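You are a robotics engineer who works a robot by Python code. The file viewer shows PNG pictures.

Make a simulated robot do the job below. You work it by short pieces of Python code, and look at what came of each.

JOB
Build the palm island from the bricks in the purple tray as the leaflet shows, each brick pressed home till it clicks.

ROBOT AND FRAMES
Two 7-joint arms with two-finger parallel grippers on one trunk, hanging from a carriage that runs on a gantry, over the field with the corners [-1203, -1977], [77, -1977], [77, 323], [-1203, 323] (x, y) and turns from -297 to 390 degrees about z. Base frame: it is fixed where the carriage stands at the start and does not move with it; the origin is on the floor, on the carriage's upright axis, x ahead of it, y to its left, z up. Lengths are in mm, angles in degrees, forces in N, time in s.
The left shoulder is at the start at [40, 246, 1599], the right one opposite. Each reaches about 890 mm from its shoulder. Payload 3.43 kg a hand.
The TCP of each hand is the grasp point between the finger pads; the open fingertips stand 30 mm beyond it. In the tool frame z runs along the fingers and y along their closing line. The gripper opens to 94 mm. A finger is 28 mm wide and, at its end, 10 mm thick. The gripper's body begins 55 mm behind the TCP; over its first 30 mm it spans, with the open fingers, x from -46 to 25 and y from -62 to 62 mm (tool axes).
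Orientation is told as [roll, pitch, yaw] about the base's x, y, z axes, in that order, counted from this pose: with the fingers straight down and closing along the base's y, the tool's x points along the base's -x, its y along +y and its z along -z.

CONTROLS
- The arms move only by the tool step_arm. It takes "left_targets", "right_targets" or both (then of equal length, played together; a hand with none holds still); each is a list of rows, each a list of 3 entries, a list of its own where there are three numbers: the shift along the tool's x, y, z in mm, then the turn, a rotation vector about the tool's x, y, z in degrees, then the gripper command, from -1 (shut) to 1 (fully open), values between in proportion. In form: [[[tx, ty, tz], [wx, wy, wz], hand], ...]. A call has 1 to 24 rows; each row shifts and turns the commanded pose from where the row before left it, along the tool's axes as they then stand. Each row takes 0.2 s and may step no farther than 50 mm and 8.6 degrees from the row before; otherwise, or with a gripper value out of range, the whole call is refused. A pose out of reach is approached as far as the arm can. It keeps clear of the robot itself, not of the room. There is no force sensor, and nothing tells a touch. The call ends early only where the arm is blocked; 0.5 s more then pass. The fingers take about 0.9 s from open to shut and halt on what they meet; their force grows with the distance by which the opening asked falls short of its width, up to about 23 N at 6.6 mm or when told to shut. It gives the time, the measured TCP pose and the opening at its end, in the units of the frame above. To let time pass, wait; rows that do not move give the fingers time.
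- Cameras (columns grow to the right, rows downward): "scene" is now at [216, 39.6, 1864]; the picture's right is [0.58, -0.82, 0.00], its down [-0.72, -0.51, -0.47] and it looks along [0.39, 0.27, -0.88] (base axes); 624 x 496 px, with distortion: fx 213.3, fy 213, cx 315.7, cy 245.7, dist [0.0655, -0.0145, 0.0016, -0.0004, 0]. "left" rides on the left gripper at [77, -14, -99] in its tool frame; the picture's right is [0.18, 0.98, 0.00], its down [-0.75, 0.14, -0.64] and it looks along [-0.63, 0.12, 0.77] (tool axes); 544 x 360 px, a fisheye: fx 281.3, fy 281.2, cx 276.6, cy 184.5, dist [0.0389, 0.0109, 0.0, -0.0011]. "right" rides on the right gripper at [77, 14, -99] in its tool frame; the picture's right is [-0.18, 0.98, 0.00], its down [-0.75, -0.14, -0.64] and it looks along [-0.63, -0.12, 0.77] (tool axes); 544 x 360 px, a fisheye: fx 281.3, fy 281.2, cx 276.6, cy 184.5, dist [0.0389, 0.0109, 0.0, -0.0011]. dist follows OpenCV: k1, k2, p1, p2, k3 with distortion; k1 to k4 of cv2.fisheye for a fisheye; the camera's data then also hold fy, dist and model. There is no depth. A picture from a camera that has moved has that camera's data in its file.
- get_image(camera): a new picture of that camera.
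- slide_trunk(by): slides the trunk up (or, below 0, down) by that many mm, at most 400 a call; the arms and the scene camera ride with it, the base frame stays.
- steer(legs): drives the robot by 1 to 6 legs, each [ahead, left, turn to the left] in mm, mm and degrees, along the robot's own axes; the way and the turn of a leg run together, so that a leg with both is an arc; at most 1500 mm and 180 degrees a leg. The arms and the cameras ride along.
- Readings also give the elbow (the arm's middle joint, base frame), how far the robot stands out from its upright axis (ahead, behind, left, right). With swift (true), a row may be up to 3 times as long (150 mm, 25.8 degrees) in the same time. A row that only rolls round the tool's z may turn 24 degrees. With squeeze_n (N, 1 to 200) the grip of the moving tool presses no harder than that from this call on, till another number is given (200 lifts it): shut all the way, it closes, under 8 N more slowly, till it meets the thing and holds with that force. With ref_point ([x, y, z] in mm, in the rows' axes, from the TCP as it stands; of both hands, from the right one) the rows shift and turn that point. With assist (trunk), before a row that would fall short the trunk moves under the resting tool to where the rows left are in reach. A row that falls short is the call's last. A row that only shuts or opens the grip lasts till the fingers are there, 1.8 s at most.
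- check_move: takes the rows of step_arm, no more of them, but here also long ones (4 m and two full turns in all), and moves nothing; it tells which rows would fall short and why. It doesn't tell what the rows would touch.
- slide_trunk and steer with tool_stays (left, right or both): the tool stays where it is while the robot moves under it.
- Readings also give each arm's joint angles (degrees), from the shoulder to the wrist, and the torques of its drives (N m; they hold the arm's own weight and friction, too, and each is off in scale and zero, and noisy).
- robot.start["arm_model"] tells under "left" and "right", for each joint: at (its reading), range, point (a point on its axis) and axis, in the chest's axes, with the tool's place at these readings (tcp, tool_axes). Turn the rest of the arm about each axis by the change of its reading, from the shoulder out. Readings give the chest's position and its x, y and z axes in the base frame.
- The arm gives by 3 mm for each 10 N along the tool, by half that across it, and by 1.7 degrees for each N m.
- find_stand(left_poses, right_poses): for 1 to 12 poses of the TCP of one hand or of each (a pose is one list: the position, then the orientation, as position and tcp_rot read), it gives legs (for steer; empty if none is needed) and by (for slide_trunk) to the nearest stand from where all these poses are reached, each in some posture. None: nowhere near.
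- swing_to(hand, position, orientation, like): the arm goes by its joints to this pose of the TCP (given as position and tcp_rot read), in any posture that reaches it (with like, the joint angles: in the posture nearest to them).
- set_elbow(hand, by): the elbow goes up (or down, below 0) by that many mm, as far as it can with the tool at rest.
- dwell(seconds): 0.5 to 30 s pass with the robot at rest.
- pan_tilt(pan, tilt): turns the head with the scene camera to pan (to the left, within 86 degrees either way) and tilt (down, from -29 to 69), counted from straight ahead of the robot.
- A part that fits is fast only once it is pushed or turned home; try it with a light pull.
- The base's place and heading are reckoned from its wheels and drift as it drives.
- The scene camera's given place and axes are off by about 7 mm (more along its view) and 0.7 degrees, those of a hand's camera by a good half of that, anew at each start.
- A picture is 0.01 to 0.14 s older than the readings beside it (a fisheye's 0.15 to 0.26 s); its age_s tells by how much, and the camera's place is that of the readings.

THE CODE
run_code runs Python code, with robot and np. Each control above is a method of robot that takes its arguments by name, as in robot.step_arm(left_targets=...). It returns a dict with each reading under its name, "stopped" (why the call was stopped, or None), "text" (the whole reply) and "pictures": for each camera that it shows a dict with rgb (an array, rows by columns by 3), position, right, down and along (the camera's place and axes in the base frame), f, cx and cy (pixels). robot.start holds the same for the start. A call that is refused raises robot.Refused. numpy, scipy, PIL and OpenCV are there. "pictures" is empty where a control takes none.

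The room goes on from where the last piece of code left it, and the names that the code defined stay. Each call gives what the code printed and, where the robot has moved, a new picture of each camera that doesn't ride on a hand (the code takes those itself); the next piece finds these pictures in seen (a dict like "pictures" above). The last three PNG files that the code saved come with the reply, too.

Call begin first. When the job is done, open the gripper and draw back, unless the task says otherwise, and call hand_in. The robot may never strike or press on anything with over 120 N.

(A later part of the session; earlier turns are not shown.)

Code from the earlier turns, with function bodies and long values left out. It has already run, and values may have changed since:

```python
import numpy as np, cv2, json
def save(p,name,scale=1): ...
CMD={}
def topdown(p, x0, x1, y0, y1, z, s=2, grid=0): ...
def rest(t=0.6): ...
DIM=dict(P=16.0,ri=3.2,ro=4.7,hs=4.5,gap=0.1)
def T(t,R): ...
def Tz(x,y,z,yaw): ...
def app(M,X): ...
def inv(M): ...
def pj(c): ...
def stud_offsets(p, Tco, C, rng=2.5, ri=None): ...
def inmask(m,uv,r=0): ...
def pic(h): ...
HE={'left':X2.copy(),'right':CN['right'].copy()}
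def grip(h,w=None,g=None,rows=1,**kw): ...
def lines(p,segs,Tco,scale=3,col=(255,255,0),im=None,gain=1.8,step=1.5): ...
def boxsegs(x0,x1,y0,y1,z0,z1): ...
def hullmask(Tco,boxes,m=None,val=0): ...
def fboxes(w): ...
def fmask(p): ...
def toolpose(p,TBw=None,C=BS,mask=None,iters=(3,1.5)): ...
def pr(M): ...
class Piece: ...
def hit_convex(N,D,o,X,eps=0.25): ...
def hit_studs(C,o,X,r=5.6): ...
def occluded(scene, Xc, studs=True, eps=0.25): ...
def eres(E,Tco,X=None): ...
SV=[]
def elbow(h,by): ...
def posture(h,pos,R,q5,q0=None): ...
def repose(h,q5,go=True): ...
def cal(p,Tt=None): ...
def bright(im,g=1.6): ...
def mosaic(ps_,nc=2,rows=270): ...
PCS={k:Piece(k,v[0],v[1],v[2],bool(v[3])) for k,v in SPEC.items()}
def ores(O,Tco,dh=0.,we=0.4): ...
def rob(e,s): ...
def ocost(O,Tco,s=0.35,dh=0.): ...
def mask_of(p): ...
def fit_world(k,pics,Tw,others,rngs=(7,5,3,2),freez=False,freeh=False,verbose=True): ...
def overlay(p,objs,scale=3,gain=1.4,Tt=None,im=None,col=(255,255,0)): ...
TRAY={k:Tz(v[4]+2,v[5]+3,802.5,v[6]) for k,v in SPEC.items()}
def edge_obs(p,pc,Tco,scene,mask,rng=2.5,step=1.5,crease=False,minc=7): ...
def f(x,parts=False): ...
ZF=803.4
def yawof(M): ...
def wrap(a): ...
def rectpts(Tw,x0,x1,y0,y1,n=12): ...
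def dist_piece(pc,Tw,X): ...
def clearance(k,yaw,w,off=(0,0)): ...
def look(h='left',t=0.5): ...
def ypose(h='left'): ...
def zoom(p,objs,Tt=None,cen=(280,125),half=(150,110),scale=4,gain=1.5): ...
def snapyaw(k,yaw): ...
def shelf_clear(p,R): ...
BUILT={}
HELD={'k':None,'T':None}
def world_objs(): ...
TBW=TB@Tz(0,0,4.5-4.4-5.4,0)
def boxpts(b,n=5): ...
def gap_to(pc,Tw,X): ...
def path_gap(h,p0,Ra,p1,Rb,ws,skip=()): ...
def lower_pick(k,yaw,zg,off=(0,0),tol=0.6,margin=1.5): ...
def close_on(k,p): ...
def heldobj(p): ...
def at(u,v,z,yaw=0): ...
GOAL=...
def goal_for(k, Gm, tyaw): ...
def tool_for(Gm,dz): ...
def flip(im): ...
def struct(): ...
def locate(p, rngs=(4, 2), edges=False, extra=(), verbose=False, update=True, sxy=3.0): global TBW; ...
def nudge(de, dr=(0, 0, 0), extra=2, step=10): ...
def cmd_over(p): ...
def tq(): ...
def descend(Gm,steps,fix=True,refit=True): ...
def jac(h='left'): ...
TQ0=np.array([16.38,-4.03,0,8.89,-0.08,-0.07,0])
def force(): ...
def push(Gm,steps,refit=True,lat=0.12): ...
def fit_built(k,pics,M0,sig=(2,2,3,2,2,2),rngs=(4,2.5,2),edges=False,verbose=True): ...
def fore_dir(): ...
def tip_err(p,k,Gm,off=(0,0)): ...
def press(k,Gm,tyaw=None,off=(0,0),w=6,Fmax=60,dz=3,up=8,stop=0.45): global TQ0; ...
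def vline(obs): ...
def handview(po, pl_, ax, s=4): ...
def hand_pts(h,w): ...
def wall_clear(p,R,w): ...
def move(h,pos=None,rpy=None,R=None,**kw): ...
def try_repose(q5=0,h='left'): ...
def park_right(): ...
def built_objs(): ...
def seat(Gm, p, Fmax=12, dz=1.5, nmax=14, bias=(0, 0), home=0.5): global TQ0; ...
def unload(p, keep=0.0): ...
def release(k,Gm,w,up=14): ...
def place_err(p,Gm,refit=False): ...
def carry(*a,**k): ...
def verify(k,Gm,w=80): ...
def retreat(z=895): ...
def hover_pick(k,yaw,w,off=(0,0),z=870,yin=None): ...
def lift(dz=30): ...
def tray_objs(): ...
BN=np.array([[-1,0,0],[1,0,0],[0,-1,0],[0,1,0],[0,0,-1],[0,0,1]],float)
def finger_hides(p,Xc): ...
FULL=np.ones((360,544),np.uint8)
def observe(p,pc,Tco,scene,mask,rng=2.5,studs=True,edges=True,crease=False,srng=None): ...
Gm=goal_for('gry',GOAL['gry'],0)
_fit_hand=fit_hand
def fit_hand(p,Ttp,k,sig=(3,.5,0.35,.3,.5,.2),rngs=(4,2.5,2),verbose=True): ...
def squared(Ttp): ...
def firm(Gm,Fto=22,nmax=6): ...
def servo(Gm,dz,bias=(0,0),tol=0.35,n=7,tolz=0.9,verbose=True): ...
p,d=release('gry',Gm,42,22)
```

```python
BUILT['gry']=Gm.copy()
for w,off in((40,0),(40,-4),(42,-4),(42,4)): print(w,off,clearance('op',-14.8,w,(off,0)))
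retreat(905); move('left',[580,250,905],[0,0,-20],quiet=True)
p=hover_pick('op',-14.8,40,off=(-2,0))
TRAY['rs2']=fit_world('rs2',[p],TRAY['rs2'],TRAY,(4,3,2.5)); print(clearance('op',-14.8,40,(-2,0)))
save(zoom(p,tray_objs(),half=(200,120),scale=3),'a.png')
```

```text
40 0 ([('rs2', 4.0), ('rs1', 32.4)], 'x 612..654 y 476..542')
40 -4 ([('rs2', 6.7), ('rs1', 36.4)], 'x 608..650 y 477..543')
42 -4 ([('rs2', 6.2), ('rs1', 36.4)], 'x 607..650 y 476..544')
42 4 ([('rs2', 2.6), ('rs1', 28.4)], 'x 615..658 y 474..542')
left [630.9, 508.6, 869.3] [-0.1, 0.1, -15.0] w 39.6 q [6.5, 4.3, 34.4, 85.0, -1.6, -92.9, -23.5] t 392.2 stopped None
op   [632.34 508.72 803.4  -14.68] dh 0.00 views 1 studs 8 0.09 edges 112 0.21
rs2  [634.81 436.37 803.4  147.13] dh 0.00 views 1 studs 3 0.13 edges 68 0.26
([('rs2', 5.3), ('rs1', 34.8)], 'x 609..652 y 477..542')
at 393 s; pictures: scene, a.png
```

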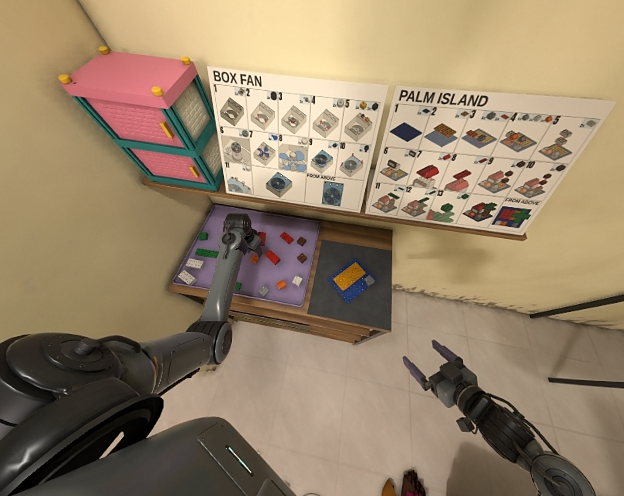

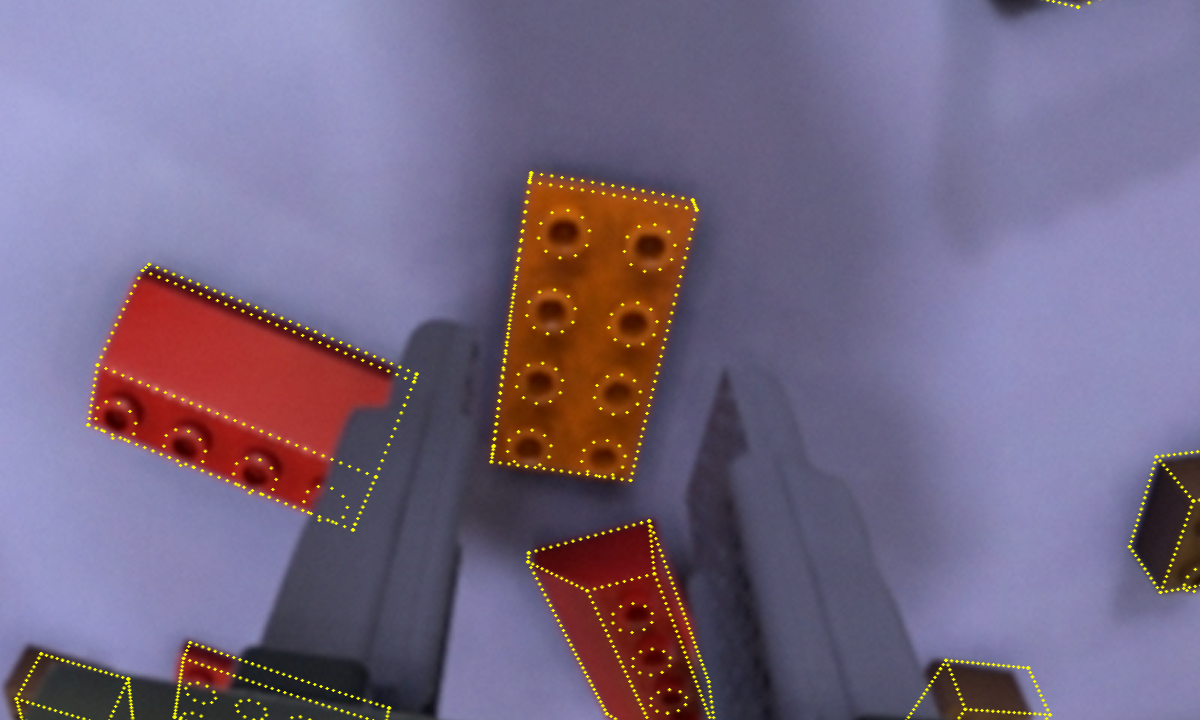

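```python
p=lower_pick('op',-14.8,2.0,off=(-2,0),tol=0.8)
p=close_on('op',p); p=lift(35)
retreat(900); move('left',[575,250,900],[0,0,-25],quiet=True)
Gm=goal_for('op',GOAL['op'],0); p=carry(Gm,14)
save(zoom(p,heldobj(p)+built_objs(),half=(200,120),scale=3),'a.png')
```

```text
op   [632.49 508.9  803.4  -14.64] dh 0.00 views 1 studs 8 0.08 edges 109 0.24
  err [ 0.51  0.25 -1.35] 0.26 tilt [-0.12  0.08]
  err [0.14 0.19 0.29] -0.21 tilt [-0.1   0.13]
before [-2.16  0.27 31.71]
width 30.7
30.7
in hand [-2.27  0.24 31.68] turn [-0.01 -0.29  0.13] moved [-0.11 -0.01 -0.03] studs 8 0.13 edges 47 0.41
in hand [-2.26  0.25 31.69] turn [-0.05 -0.27  0.14] moved [-0.1   0.   -0.02] studs 8 0.14 edges 47 0.30
left [541.6, 70.5, 853.4] [0.0, 0.2, -42.3] w 30.7 q [18.0, -7.3, -21.1, 67.3, 0.3, -86.8, 4.3] t 405.1 stopped None
in hand [-2.29  0.19 31.6 ] turn [-0.06 -0.38  0.07] moved [-0.13 -0.06 -0.11] studs 8 0.16 edges 46 0.66
locate n 32 rms 0.07 d [-0.44  1.1   0.07  0.01  0.   -0.04] sd [0.11 0.09 0.17 0.06]
at 406 s; pictures: scene, a.png
```

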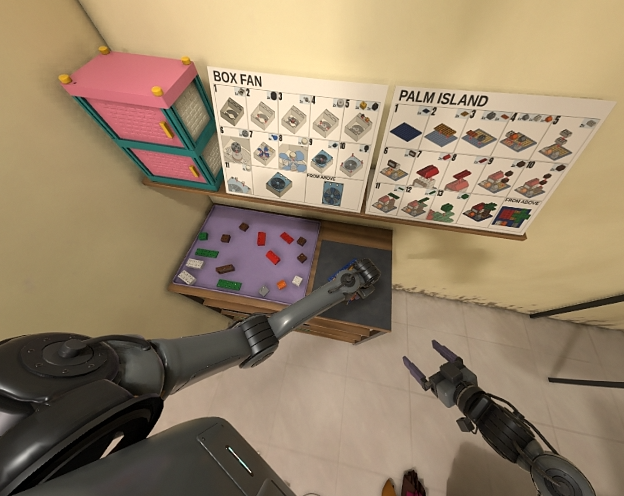

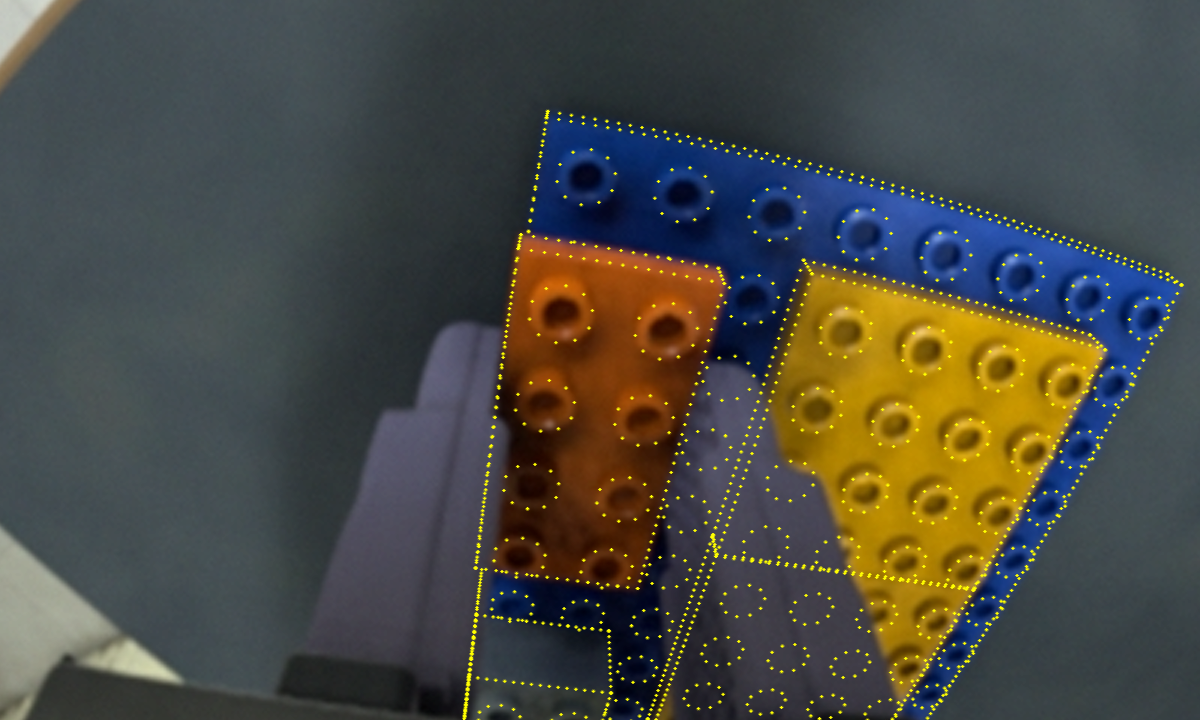

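```python
p,e,r=servo(Gm,6.5)
p,e,r=seat(Gm,p,Fmax=4)
unload(p); p,d=release('op',Gm,37,16)
if abs(d[2]-3.2)<0.9 and np.abs(d[3:5]).max()<1.5:
    log=press('op',Gm,dz=4); p,d=verify('op',Gm,60)
save(zoom(p,built_objs()+[(PCS['op'],TBW@Gm)],half=(200,120),scale=3),'a.png')
```

```text
servo 0 e [-0.06 -1.07 13.65] r [-0.01 -0.16 -0.05] n 32 rms 0.05
  servo 6 e [-0.03 -0.4   6.97] r [-0.02 -0.18 -0.04] n 31 rms 0.07
  e [-0.97  0.36  5.47] r [ 0.22 -0.4  -0.13] over 0.0 held [-2.3   0.21 31.57] F [ 0.15 -0.05  0.02]
  e [-0.22 -0.32  3.9 ] r [ 0.11 -0.42 -0.15] over 0.1 held [-2.3   0.19 31.57] F [ 0.02  0.09 -0.3 ]
  e [-0.12  0.01  3.65] r [ 0.01 -0.63 -0.14] over -1.2 held [-2.31  0.19 31.58] F [-1.6   0.89 -2.35]
  e [0.39 0.1  2.99] r [ 0.03 -0.55  0.1 ] over -2.0 held [-2.31  0.18 31.58] F [-0.06  1.24 -5.63]
op offset [ 0.   -0.    3.39  0.46 -0.11  0.  ] sd [0.05 0.05 0.2  0.46 0.42 0.05] studs 8 0.05
  free fit [ 0.11 -0.04  3.24  0.21 -0.21  0.01]
  tip [-0.26 -0.14  4.82]
  tip [-0.4  -0.08  2.99] over -2.2 F [ 2.    0.16 -4.86] n 37
  tip [-0.36 -0.09  2.86] over -6.0 F [  3.86  -0.71 -11.59] n 37
  tip [-0.36 -0.08  2.52] over -9.7 F [  5.29  -1.02 -20.38] n 37
  tip [-0.34 -0.04 -0.4 ] over -10.8 F [  3.73  -0.23 -24.25] n 37
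  tip [-0.34 -0.03 -0.45] over -14.7 F [  5.33   0.35 -31.02] n 37
  unloaded tip [-2.58 -0.44  0.99] [ 0.21 -0.04  0.09]
op offset [ 0.   -0.   -0.05  0.31  0.25  0.  ] sd [0.05 0.05 0.21 0.46 0.43 0.05] studs 8 0.05
at 438 s; pictures: scene, a.png
```

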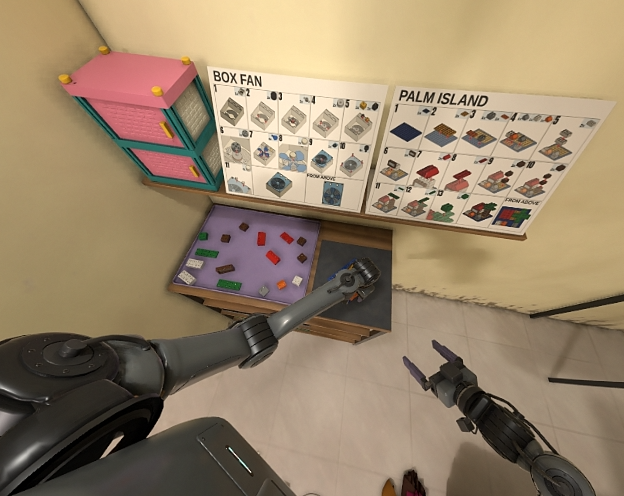

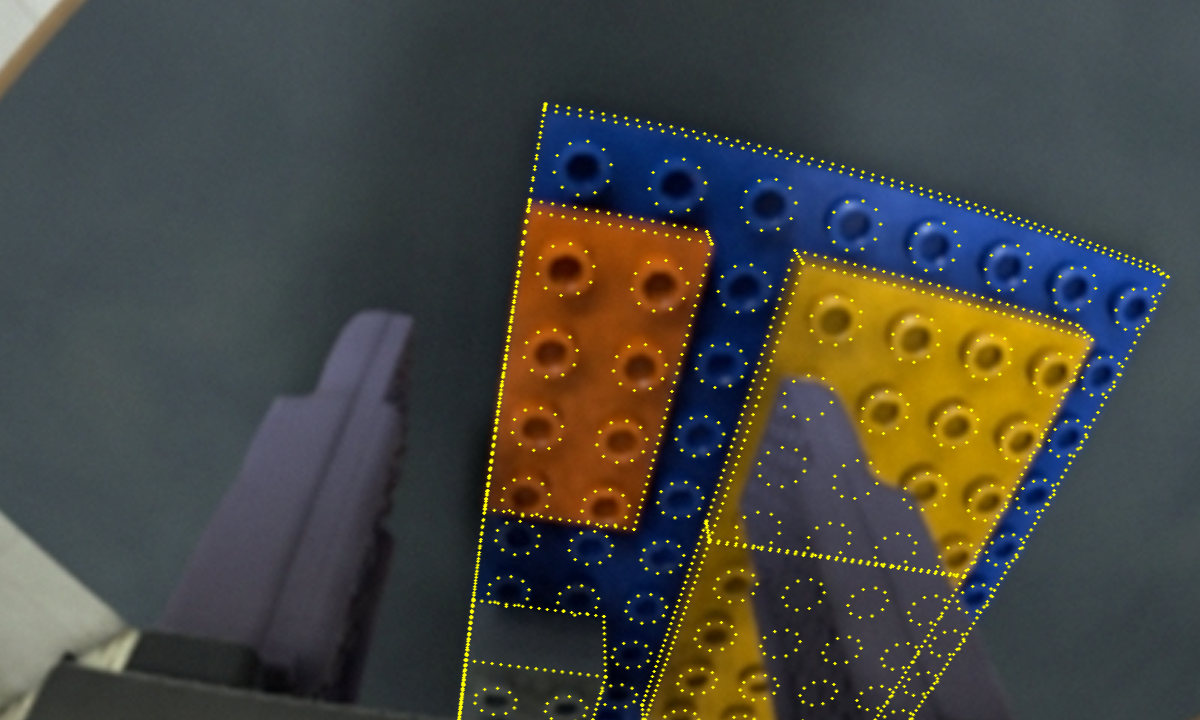

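```python
BUILT['op']=Gm.copy()
retreat(900); move('left',[560,250,900],[0,0,-30],quiet=True)
p=hover_pick('gs',-29.2,60,z=885); pA=p
move('left',[500,430,885],[0,0,-80],extra=2); pB=look(); TRAY['gs']=fit_world('gs',[pA,pB],TRAY['gs'],TRAY,(4,3,2.5))
save(np.hstack([bright(topdown(cal(q),430,540,380,490,z,5,10)) for q in (pA,pB) for z in (ZF,)]),'a.png')
save(np.hstack([bright(topdown(cal(q),430,540,380,490,z,5,10)) for q in (pA,pB) for z in (816,)]),'b.png')
save(bright(mosaic([pA,pB])),'c.png',1.5)
```

```text
left [483.4, 430.4, 886.1] [0.1, 0.0, -29.2] w 60.2 q [-16.9, -7.8, 23.4, 113.9, -3.8, -95.4, -25.5] t 441.8 stopped None
gs   [ 486.25  431.38  803.4  -119.17] dh 0.00 views 1 studs 2 0.07 edges 55 0.18
left [500.6, 429.2, 885.0] [0.1, 0.1, -80.0] w 60.2 q [-11.9, -10.0, 30.7, 111.0, -24.0, -96.0, -63.7] t 444.2 stopped None
gs   [ 486.1   431.18  803.4  -119.15] dh 0.00 views 2 studs 4 0.27 edges 76 0.18
at 445 s; pictures: scene, a.png, b.png, c.png
```

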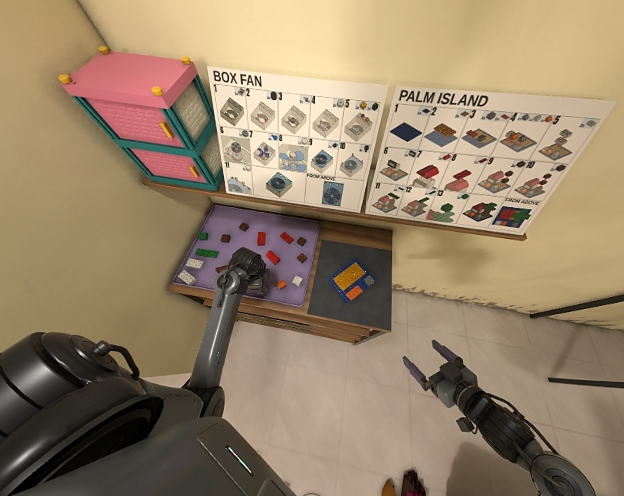

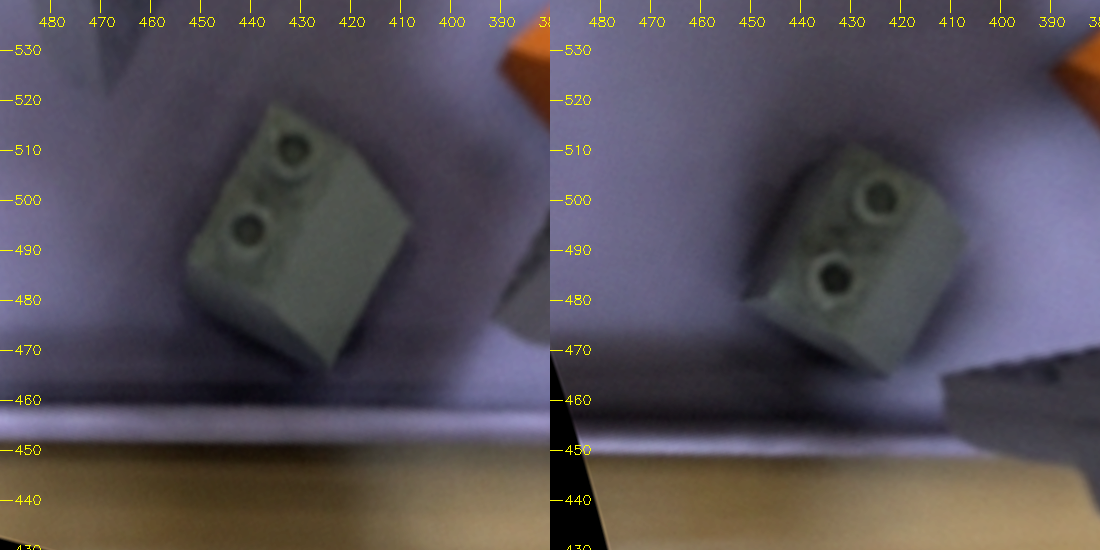

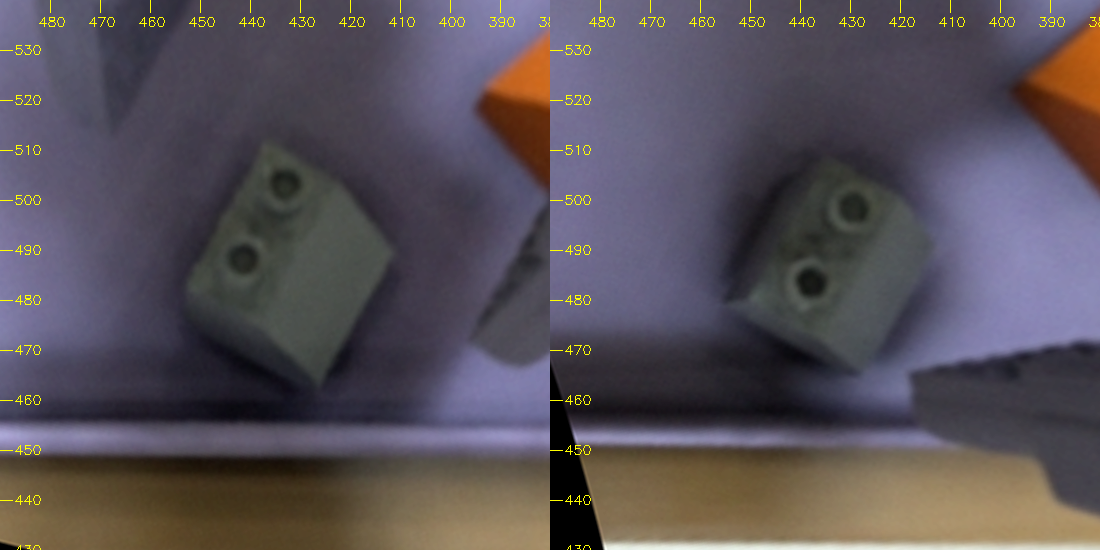

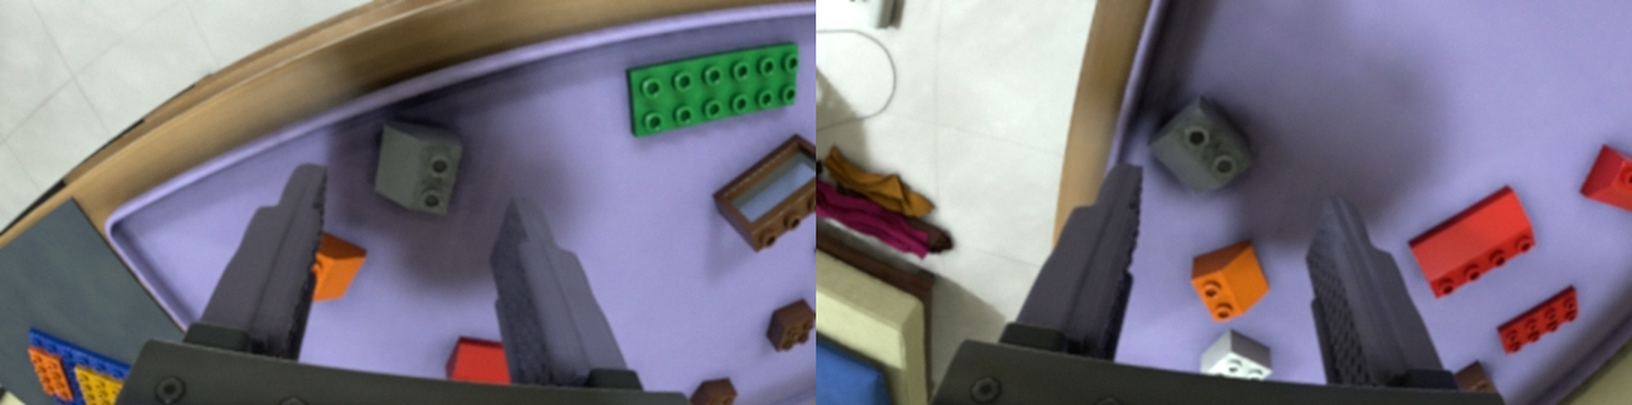

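```python
def setdown(k,xy,yaw,w,zlift=None):
    # put the held piece on the tray floor at xy with tool yaw
    global TQ0
    zg=HELD['T'][2,3]; c=CMD['left'][0]
    move('left',[xy[0],xy[1],c[2]],[0,0,yaw],quiet=True,margin=2)
    move('left',[xy[0],xy[1],ZF+zg+2],step=8,extra=2,quiet=True,margin=2); p=look()
    move('left',CMD['left'][0]-[0,0,p['Tm'][2,3]-(ZF+zg)+0.6],extra=2,quiet=True,margin=None); p=look()
    M=p['Ta']@HELD['T']; print('set down at height',M[2,3]-ZF)
    grip('left',w,rows=2); HELD['k']=None; TRAY[k]=Tz(M[0,3],M[1,3],ZF,yawof(M)); p=look()
    TRAY[k]=fit_world(k,[p],TRAY[k],TRAY,(5,3,2.5)); return p
p=hover_pick('gs',-119.2,42,off=(-4,0),z=872)
p=lower_pick('gs',-119.2,15.3,off=(-4,0),tol=0.8); im1=zoom(p,tray_objs(),half=(130,110),scale=3)
p=close_on('gs',p); p=lift(18)
move('left',[525,455,CMD['left'][0][2]],quiet=True)
p=setdown('gs',(535,460),-40,44)
save(np.hstack([im1,zoom(p,tray_objs(),half=(130,110),scale=3)]),'a.png')
```

```text
left [487.6, 435.2, 872.7] [0.1, 0.0, -119.3] w 42.3 q [-15.9, -8.2, 25.4, 111.1, -7.3, -93.2, -114.0] t 447.7 stopped None
gs   [ 485.53  431.5   803.4  -120.02] dh 0.00 views 1 studs 2 0.02 edges 28 0.15
gs   [ 484.95  430.72  803.4  -119.61] dh 0.00 views 1 studs 2 0.05 edges 14 0.15
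  err [-0.11 -1.33 -0.69] 0.45 tilt [0.07 0.12]
  err [ 0.99 -0.16 -0.87] 0.15 tilt [0.07 0.03]
  err [-0.34 -0.29  0.13] 0.17 tilt [0.03 0.08]
before [-4.48 -0.16 45.17]
width 30.5
30.5
in hand [-3.79  0.26 45.22] turn [ 0.02 -0.02 -0.  ] moved [0.69 0.01 0.05] studs 2 0.18 edges 0 0.00
in hand [-3.71  0.25 45.22] turn [ 0.02 -0.02 -0.01] moved [0.77 0.   0.05] studs 2 0.21 edges 0 0.00
set down at height 0.08451144356502027
gs   [537.6  457.72 803.4  -40.39] dh 0.00 views 1 studs 2 0.02 edges 30 0.11
at 463 s; pictures: scene, a.png
```

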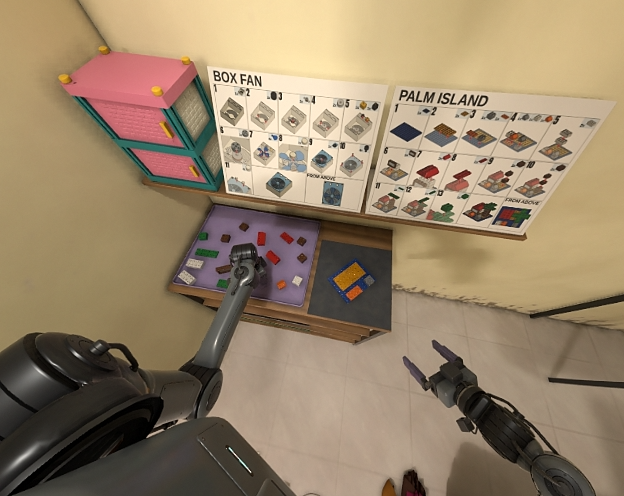

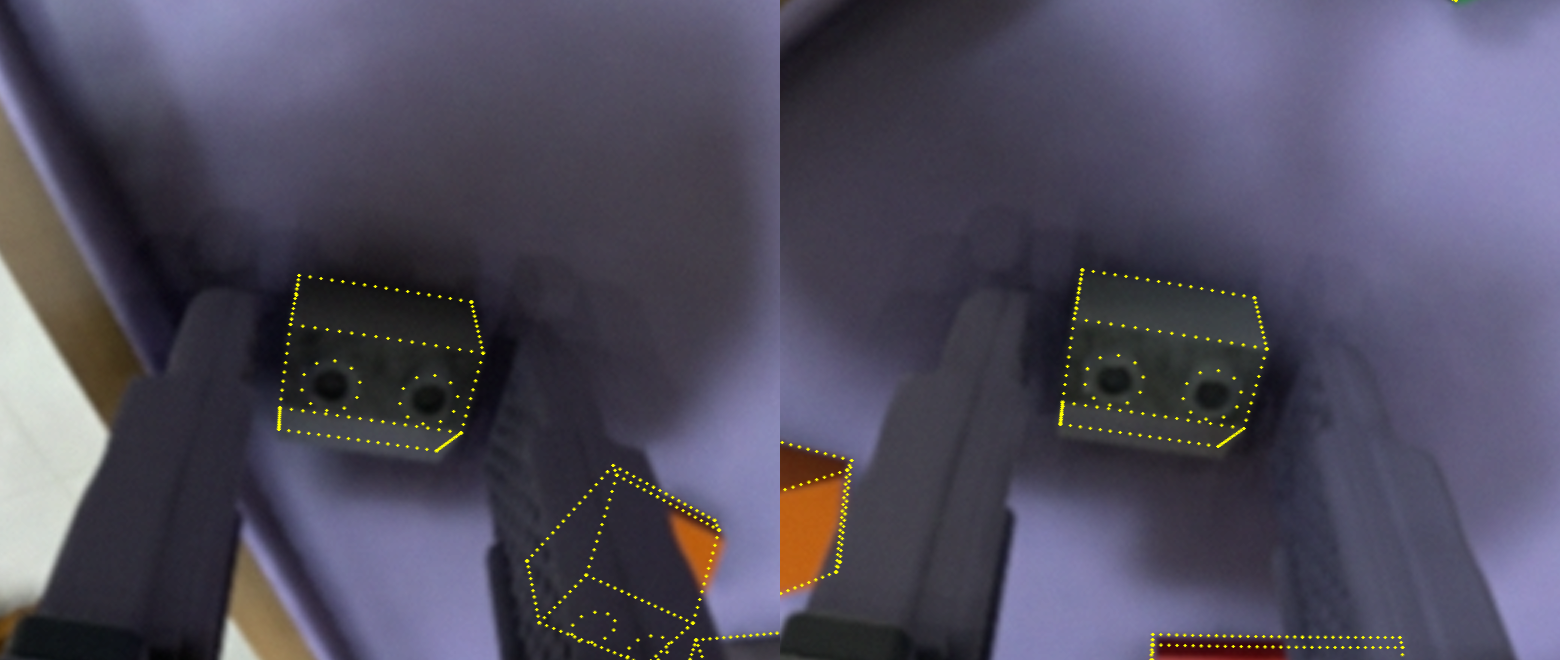

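```python
for lip in (3.4,4.8,5.6,6.4,7.2):
    DIM['lip']=lip
    for k in('gs','os','rs1','rs2'): PCS[k].build()
    out=[]
    for k,pp in (('gs',[p]),('os',SV),('rs2',SV),('rs1',SV)):
        rs=[]
        for q in pp:
            Tco=inv(q['Ta']@HE['left'])@TRAY[k]
            if Tco[2,3]<30 or np.linalg.norm(Tco[:3,3])>260: continue
            E=edge_obs(q,PCS[k],Tco,[(PCS[k],Tco)],mask_of(q),4)
            if len(E['w']): rs+=list(eres(E,Tco)[E['i']==6])
        out.append((k,len(rs),round(float(np.median(rs)),2) if rs else None))
    print(lip,out)
```

```text
3.4 [('gs', 0, None), ('os', 20, -2.76), ('rs2', 0, None), ('rs1', 0, None)]
4.8 [('gs', 0, None), ('os', 20, -1.91), ('rs2', 0, None), ('rs1', 0, None)]
5.6 [('gs', 0, None), ('os', 19, -1.41), ('rs2', 0, None), ('rs1', 0, None)]
6.4 [('gs', 0, None), ('os', 19, -0.91), ('rs2', 0, None), ('rs1', 0, None)]
7.2 [('gs', 0, None), ('os', 19, -0.41), ('rs2', 0, None), ('rs1', 0, None)]
at 463 s; pictures: none, as the robot has not moved
```

```python
DIM['lip']=7.7
for k in('gs','os','rs1','rs2'): PCS[k].build()
p=lower_pick('gs',-40,5,off=(-1,0),tol=0.8); im1=zoom(p,tray_objs(),half=(130,110),scale=3)
p=close_on('gs',p); p=lift(45)
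retreat(910); move('left',[575,250,910],[0,0,-40],quiet=True)
Gm=goal_for('gs',GOAL['gs'],0); p=carry(Gm,12,z=910)
save(np.hstack([im1,zoom(p,heldobj(p)+built_objs(),half=(130,110),scale=3)]),'a.png')
```

```text
gs   [537.63 458.11 803.4  -39.74] dh 0.00 views 1 studs 2 0.01 edges 36 0.13
  err [ 0.49  0.85 -1.33] 0.85 tilt [ 0.05 -0.08]
  err [0.35 0.04 0.69] -0.79 tilt [ 0.11 -0.12]
  err [-0.72 -0.84 -0.31] 0.09 tilt [ 0.11 -0.09]
  err [ 0.36  0.36 -0.67] 0.37 tilt [ 0.1  -0.07]
before [-1.    0.45 35.67]
width 31.0
31.0
in hand [-1.04  0.39 35.67] turn [ 0.02 -0.01  0.  ] moved [-0.04  0.14  0.  ] studs 2 0.02 edges 3 0.05
in hand [-1.13  0.38 35.69] turn [ 0.01 -0.    0.01] moved [-0.13  0.13  0.02] studs 2 0.08 edges 19 0.05
like [ 33.2  -12.23 -17.92  52.42   0.   -87.56   3.7 ] err 0.0 elbow [ 352.39  277.49 1146.64] dev [-3.37 -1.73  0.03] [0.16 0.04 0.74]
left [601.6, 18.4, 910.8] [0.0, 0.1, -42.8] w 31.0 q [33.3, -12.2, -17.8, 52.4, -0.3, -87.7, 3.6] t 477.8 stopped None
left [600.7, 17.4, 873.8] [0.0, 0.1, -42.8] w 30.9 q [35.1, -12.8, -17.6, 43.7, -0.2, -80.9, 3.6] t 478.6 stopped None
in hand [-1.11  0.4  35.67] turn [0.01 0.02 0.01] moved [-0.11  0.15 -0.  ] studs 2 0.06 edges 15 0.02
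locate n 44 rms 0.05 d [-0.3  -0.59 -0.43 -0.   -0.02  0.04] sd [0.1  0.09 0.16 0.05]
at 479 s; pictures: scene, a.png
```

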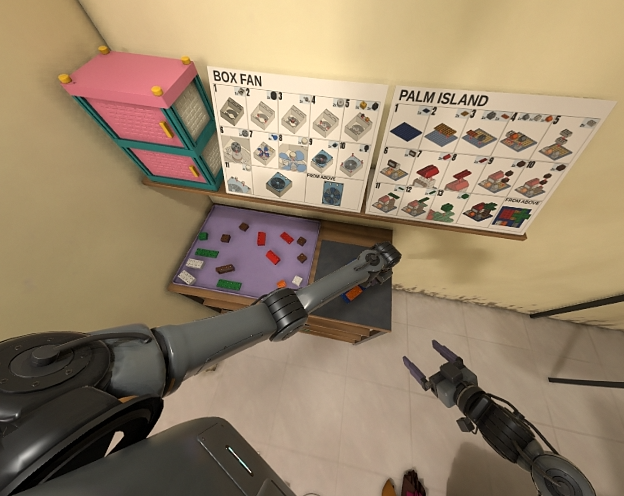

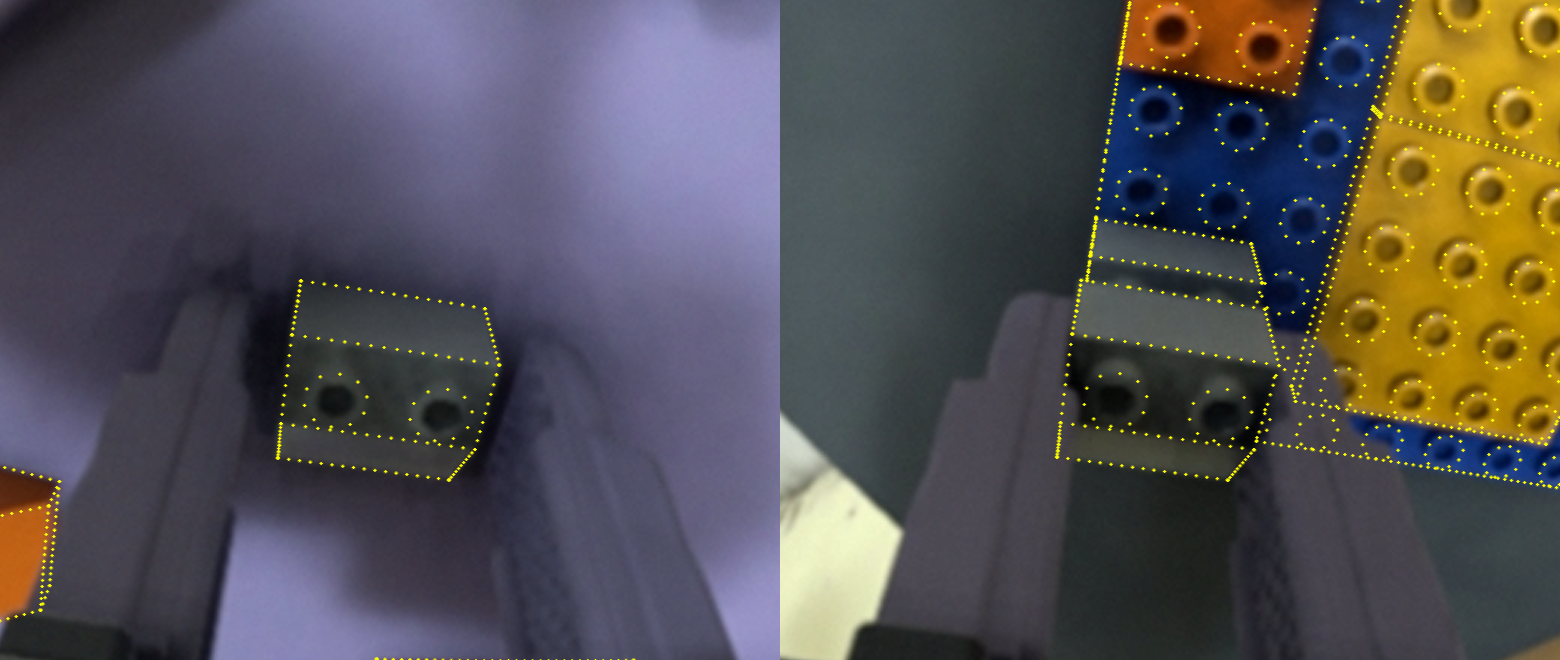

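```python
def put_brick(k,Gm,w=42,up=22,bias=(0,0),dz=6.5,Fmax=24,Fto=21):
    p,e,r=servo(Gm,dz,bias)
    p,e,r=seat(Gm,p,Fmax=Fmax,bias=bias,nmax=24)
    if e[2]>0.9: print('NOT HOME yet'); return p,None
    if -force()[2]<Fto: p,e,r=firm(Gm,Fto)
    unload(p); rest(); print('  rest force',force())
    p,d=release(k,Gm,w,up); return p,d
p,d=put_brick('gs',Gm)
save(zoom(p,built_objs()+[(PCS['gs'],TBW@Gm)],half=(160,120),scale=3),'a.png')
```

```text
servo 0 e [-0.16 -0.76 11.2 ] r [ 0.    0.11 -0.27] n 44 rms 0.07
  servo 1 e [-0.1  -0.27  6.67] r [0.   0.12 0.25] n 44 rms 0.08
  e [-0.52 -0.14  5.26] r [-0.    0.09  0.25] over 0.6 held [-1.13  0.39 35.68] F [-0.09 -0.   -0.01]
  e [-0.06  0.66  4.23] r [0.06 0.1  0.12] over 0.1 held [-1.1   0.41 35.67] F [-0.06 -0.38 -0.11]
  e [0.39 0.23 2.9 ] r [0.11 0.03 0.28] over -0.1 held [-1.06  0.41 35.67] F [-1.27 -1.31 -2.16]
  e [0.46 0.24 2.56] r [0.09 0.06 0.28] over -1.2 held [-1.11  0.42 35.67] F [ 0.17 -1.52 -4.45]
  e [0.37 0.23 2.24] r [0.05 0.13 0.24] over -3.4 held [-1.03  0.42 35.67] F [ 1.31 -0.73 -8.8 ]
  e [0.51 0.22 0.45] r [0.07 0.05 0.29] over -4.1 held [-1.12  0.41 35.67] F [ 1.   -0.89 -7.84]
  firm e [ 0.45  0.2  -0.58] over -7.1 held [-1.1   0.41 35.67] F [  4.1    0.2  -16.81]
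  firm e [ 0.47  0.19 -0.53] over -10.1 held [-1.11  0.4  35.67] F [  4.89  -0.26 -23.2 ]
  rest force [-0.24  0.21  0.83]
gs offset [ 0.   -0.   -0.12 -0.33  0.18  0.  ] sd [0.05 0.05 1.43 0.47 1.53 0.05] studs 2 0.05
  free fit [ 0.12  0.09 -0.21 -0.23  0.04  0.28]
at 495 s; pictures: scene, a.png
```

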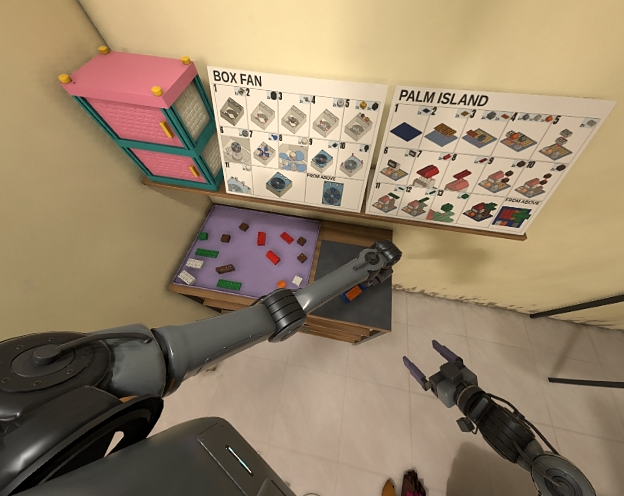

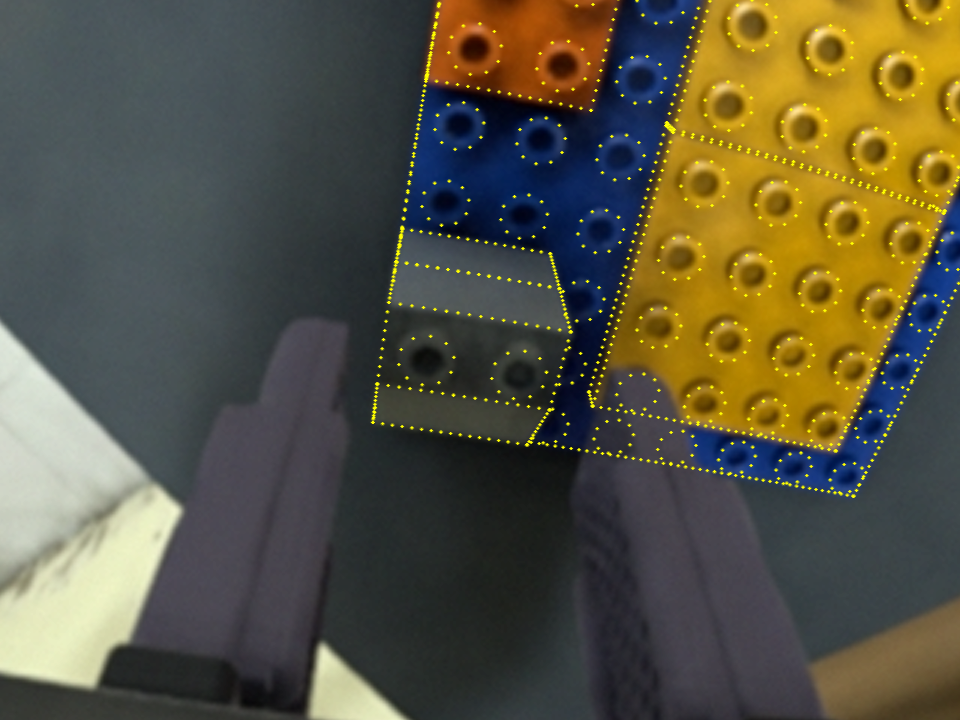

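```python
BUILT['gs']=Gm.copy()
retreat(915); move('left',[570,250,910],[0,0,-20],quiet=True)
p=hover_pick('w2',-16.5,42,z=875)
print(clearance('w2',-16.5,42))
save(np.hstack([bright(topdown(cal(q),490,610,240,340,817,5,10)) for q in (p,SV[0])]),'a.png')
```

```text
left [547.9, 306.5, 875.8] [-0.1, 0.0, -16.7] w 42.0 q [-3.7, 0.2, 3.0, 98.8, 4.6, -95.2, 0.5] t 498.9 stopped None
w2   [550.   306.43 803.4  -16.51] dh 0.00 views 1 studs 4 0.05 edges 92 0.32
([('os', 19.5), ('b4', 67.6)], 'x 528..572 y 273..340')
at 499 s; pictures: scene, a.png
```

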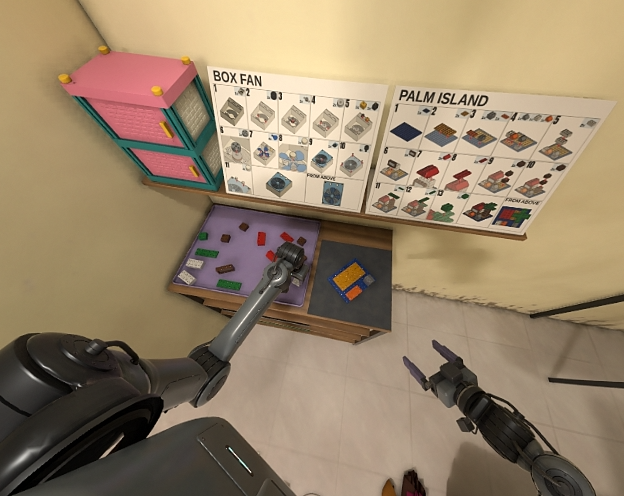

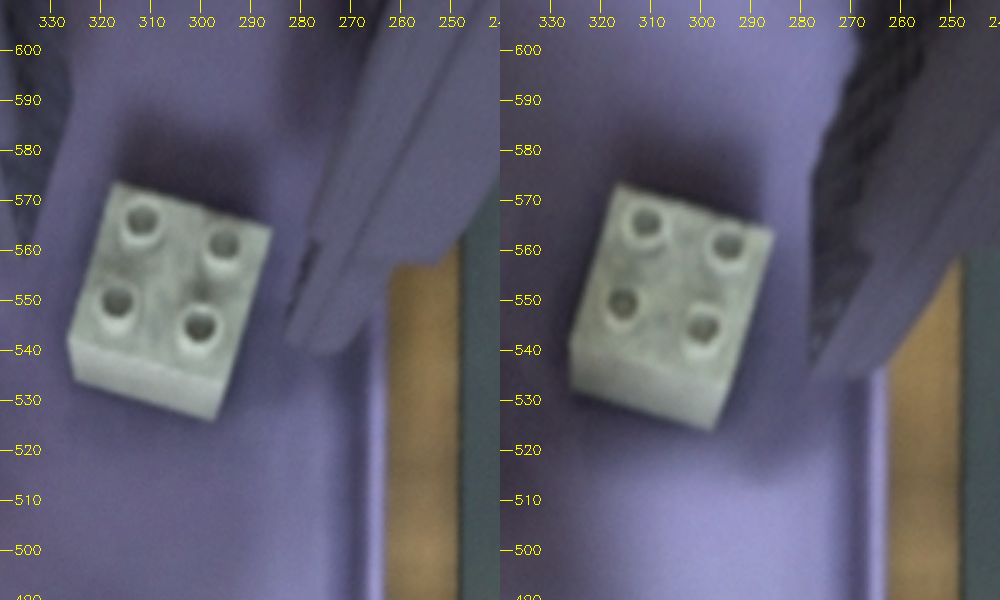

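```python
p=lower_pick('w2',-16.5,8,tol=0.9)
p=close_on('w2',p); p=lift(45)
retreat(905)
Gm=goal_for('w2',GOAL['w2'],0); p=carry(Gm,12,z=905); im1=zoom(p,heldobj(p)+built_objs(),half=(130,110),scale=3)
p,d=put_brick('w2',Gm)
save(np.hstack([im1,zoom(p,built_objs()+[(PCS['w2'],TBW@Gm)],half=(130,110),scale=3)]),'a.png')
```

```text
w2   [549.34 306.59 803.4  -16.5 ] dh 0.00 views 1 studs 4 0.07 edges 74 0.23
  err [-1.34  0.62 -1.83] 0.09 tilt [-0.07  0.01]
  err [-0.   -0.24 -0.06] 0.11 tilt [-0.07 -0.01]
before [-0.06 -0.18 38.06]
width 30.5
30.5
in hand [-0.38  0.2  38.06] turn [-0.07 -0.14  0.07] moved [-0.32 -0.05 -0.  ] studs 4 0.16 edges 32 0.14
in hand [-0.33  0.22 38.07] turn [-0.05 -0.2   0.06] moved [-0.27 -0.03  0.01] studs 4 0.16 edges 32 0.19
left [531.3, 82.7, 866.2] [0.2, 0.0, -42.3] w 30.5 q [14.9, -5.9, -21.7, 74.1, -0.2, -90.1, 5.0] t 509.5 stopped None
in hand [-0.33  0.17 38.03] turn [-0.05 -0.17  0.02] moved [-0.28 -0.08 -0.02] studs 4 0.21 edges 32 0.16
locate n 30 rms 0.07 d [ 0.2   0.01 -0.   -0.    0.    0.03] sd [0.13 0.12 0.19 0.07]
  servo 0 e [ 0.31 -0.84 13.77] r [ 0.21 -0.13  0.28] n 30 rms 0.08
  servo 6 e [-0.53 -0.14  6.07] r [ 0.13 -0.15 -0.21] n 31 rms 0.08
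  e [0.89 0.01 4.29] r [ 0.23 -0.2  -0.25] over 0.2 held [-0.34  0.16 38.01] F [ 0.06  0.13 -0.34]
  e [ 0.12 -0.01  3.62] r [ 0.17 -0.47 -0.21] over -0.7 held [-0.41  0.16 38.01] F [-1.11 -0.53 -0.99]
  e [0.51 0.1  2.78] r [ 0.23 -0.38 -0.07] over -1.3 held [-0.42  0.16 38.01] F [ 1.27 -0.2  -4.62]
  e [0.61 0.1  1.26] r [ 0.17 -0.48 -0.01] over -2.3 held [-0.47  0.15 38.01] F [ 1.32  0.71 -7.35]
  e [ 0.54  0.09 -0.39] r [ 0.1  -0.41  0.03] over -3.2 held [-0.42  0.15 38.01] F [  2.68   0.76 -10.41]
  firm e [ 0.54  0.09 -0.44] over -7.1 held [-0.42  0.15 38.01] F [  3.78   0.44 -18.6 ]
  firm e [ 0.52  0.06 -0.42] over -9.2 held [-0.43  0.15 38.01] F [  3.33   0.51 -22.79]
  rest force [ 0.29 -0.16  0.18]
w2 offset [-0.    0.   -0.04  0.08  0.12 -0.  ] sd [0.05 0.05 0.64 0.37 0.85 0.05] studs 4 0.06
  free fit [-0.41 -0.17  0.49 -0.15  0.38 -0.33]
at 531 s; pictures: scene, a.png
```

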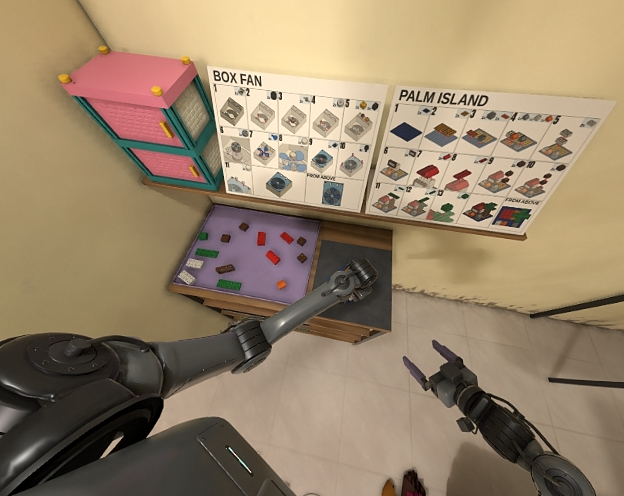

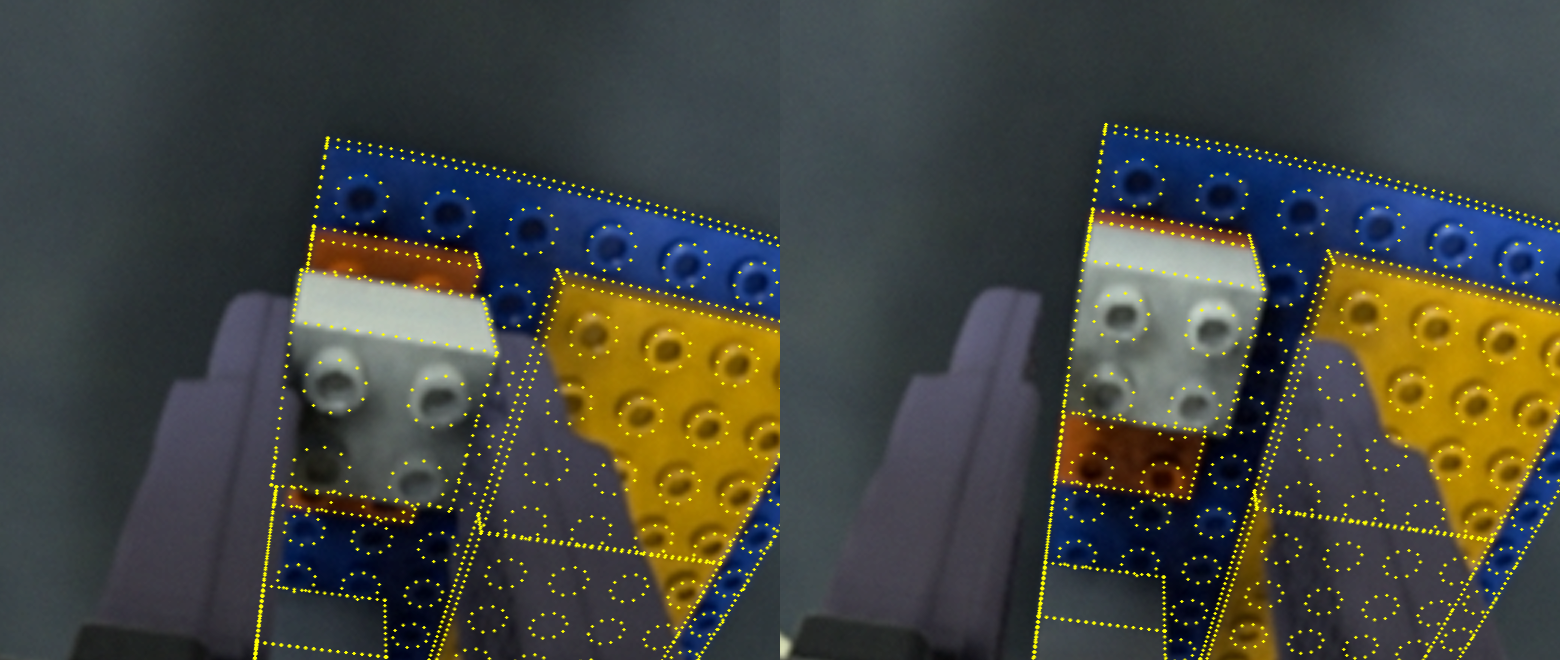

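```python
BUILT['w2']=Gm.copy()
ZF=803.85
for k in TRAY: TRAY[k][2,3]=ZF
retreat(910); move('left',[550,250,910],[0,0,0],quiet=True)
p=hover_pick('os',40.9,44,z=875)
p=lower_pick('os',40.9,5,off=(-1,0),tol=0.9)
p=close_on('os',p); p=lift(50)
retreat(915); move('left',[550,250,915],[0,0,0],quiet=True)
Gm=goal_for('os',GOAL['os'],0); p=carry(Gm,28,z=915)
save(zoom(p,heldobj(p)+built_objs(),half=(160,120),scale=3),'a.png')
```

```text
like [  -9.93   -2.21   12.36  110.48    0.   -100.31   52.96] err 0.0 elbow [ 170.78  443.83 1066.1 ] dev [-0.01  0.01  0.02] [2.35 2.17 1.41]
left [523.6, 368.1, 910.1] [0.1, -0.1, 40.7] w 43.8 q [-10.1, -1.7, 11.9, 110.6, 1.5, -100.3, 51.9] t 536.7 stopped None
left [522.6, 368.9, 876.3] [0.1, -0.1, 40.7] w 43.8 q [-10.6, -1.9, 11.9, 105.7, 1.9, -94.9, 51.4] t 537.7 stopped None
os   [523.83 367.8  803.85  41.24] dh 0.00 views 1 studs 2 0.23 edges 100 0.21
os   [523.6  368.08 803.85  41.11] dh 0.00 views 1 studs 2 0.40 edges 90 0.19
  err [-0.14  0.29 -0.36] -0.16 tilt [ 0.03 -0.06]
before [-1.05  0.3  35.36]
width 30.7
30.7
in hand [-1.63  0.23 35.5 ] turn [-0.05  0.17  0.04] moved [-0.58 -0.02  0.14] studs 2 0.62 edges 34 0.21
in hand [-1.5   0.24 35.51] turn [-0.05  0.27  0.05] moved [-0.45 -0.01  0.15] studs 2 0.58 edges 35 0.34
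like [ 19.75  -7.79 -20.66  74.42  -0.   -95.57   4.05] err 0.0 elbow [ 303.19  326.86 1101.03] dev [-0.03 -0.03 -0.02] [0.58 1.86 0.01]
left [551.5, 64.2, 914.2] [0.0, -0.2, -42.6] w 30.6 q [19.6, -7.9, -17.9, 74.6, -12.3, -95.5, 13.9] t 549.3 stopped None
left [552.9, 62.6, 875.7] [0.1, -0.1, -42.6] w 30.6 q [20.5, -7.1, -19.1, 67.7, -11.6, -89.2, 14.2] t 550.0 stopped None
in hand [ 0.27 -0.12 35.56] turn [-0.02  0.33 -0.  ] moved [ 1.31 -0.37  0.2 ] studs 2 0.41 edges 36 0.44
locate n 42 rms 0.08 d [0.76 0.13 0.57 0.02 0.01 0.11] sd [0.1  0.09 0.17 0.05]
at 551 s; pictures: scene, a.png
```

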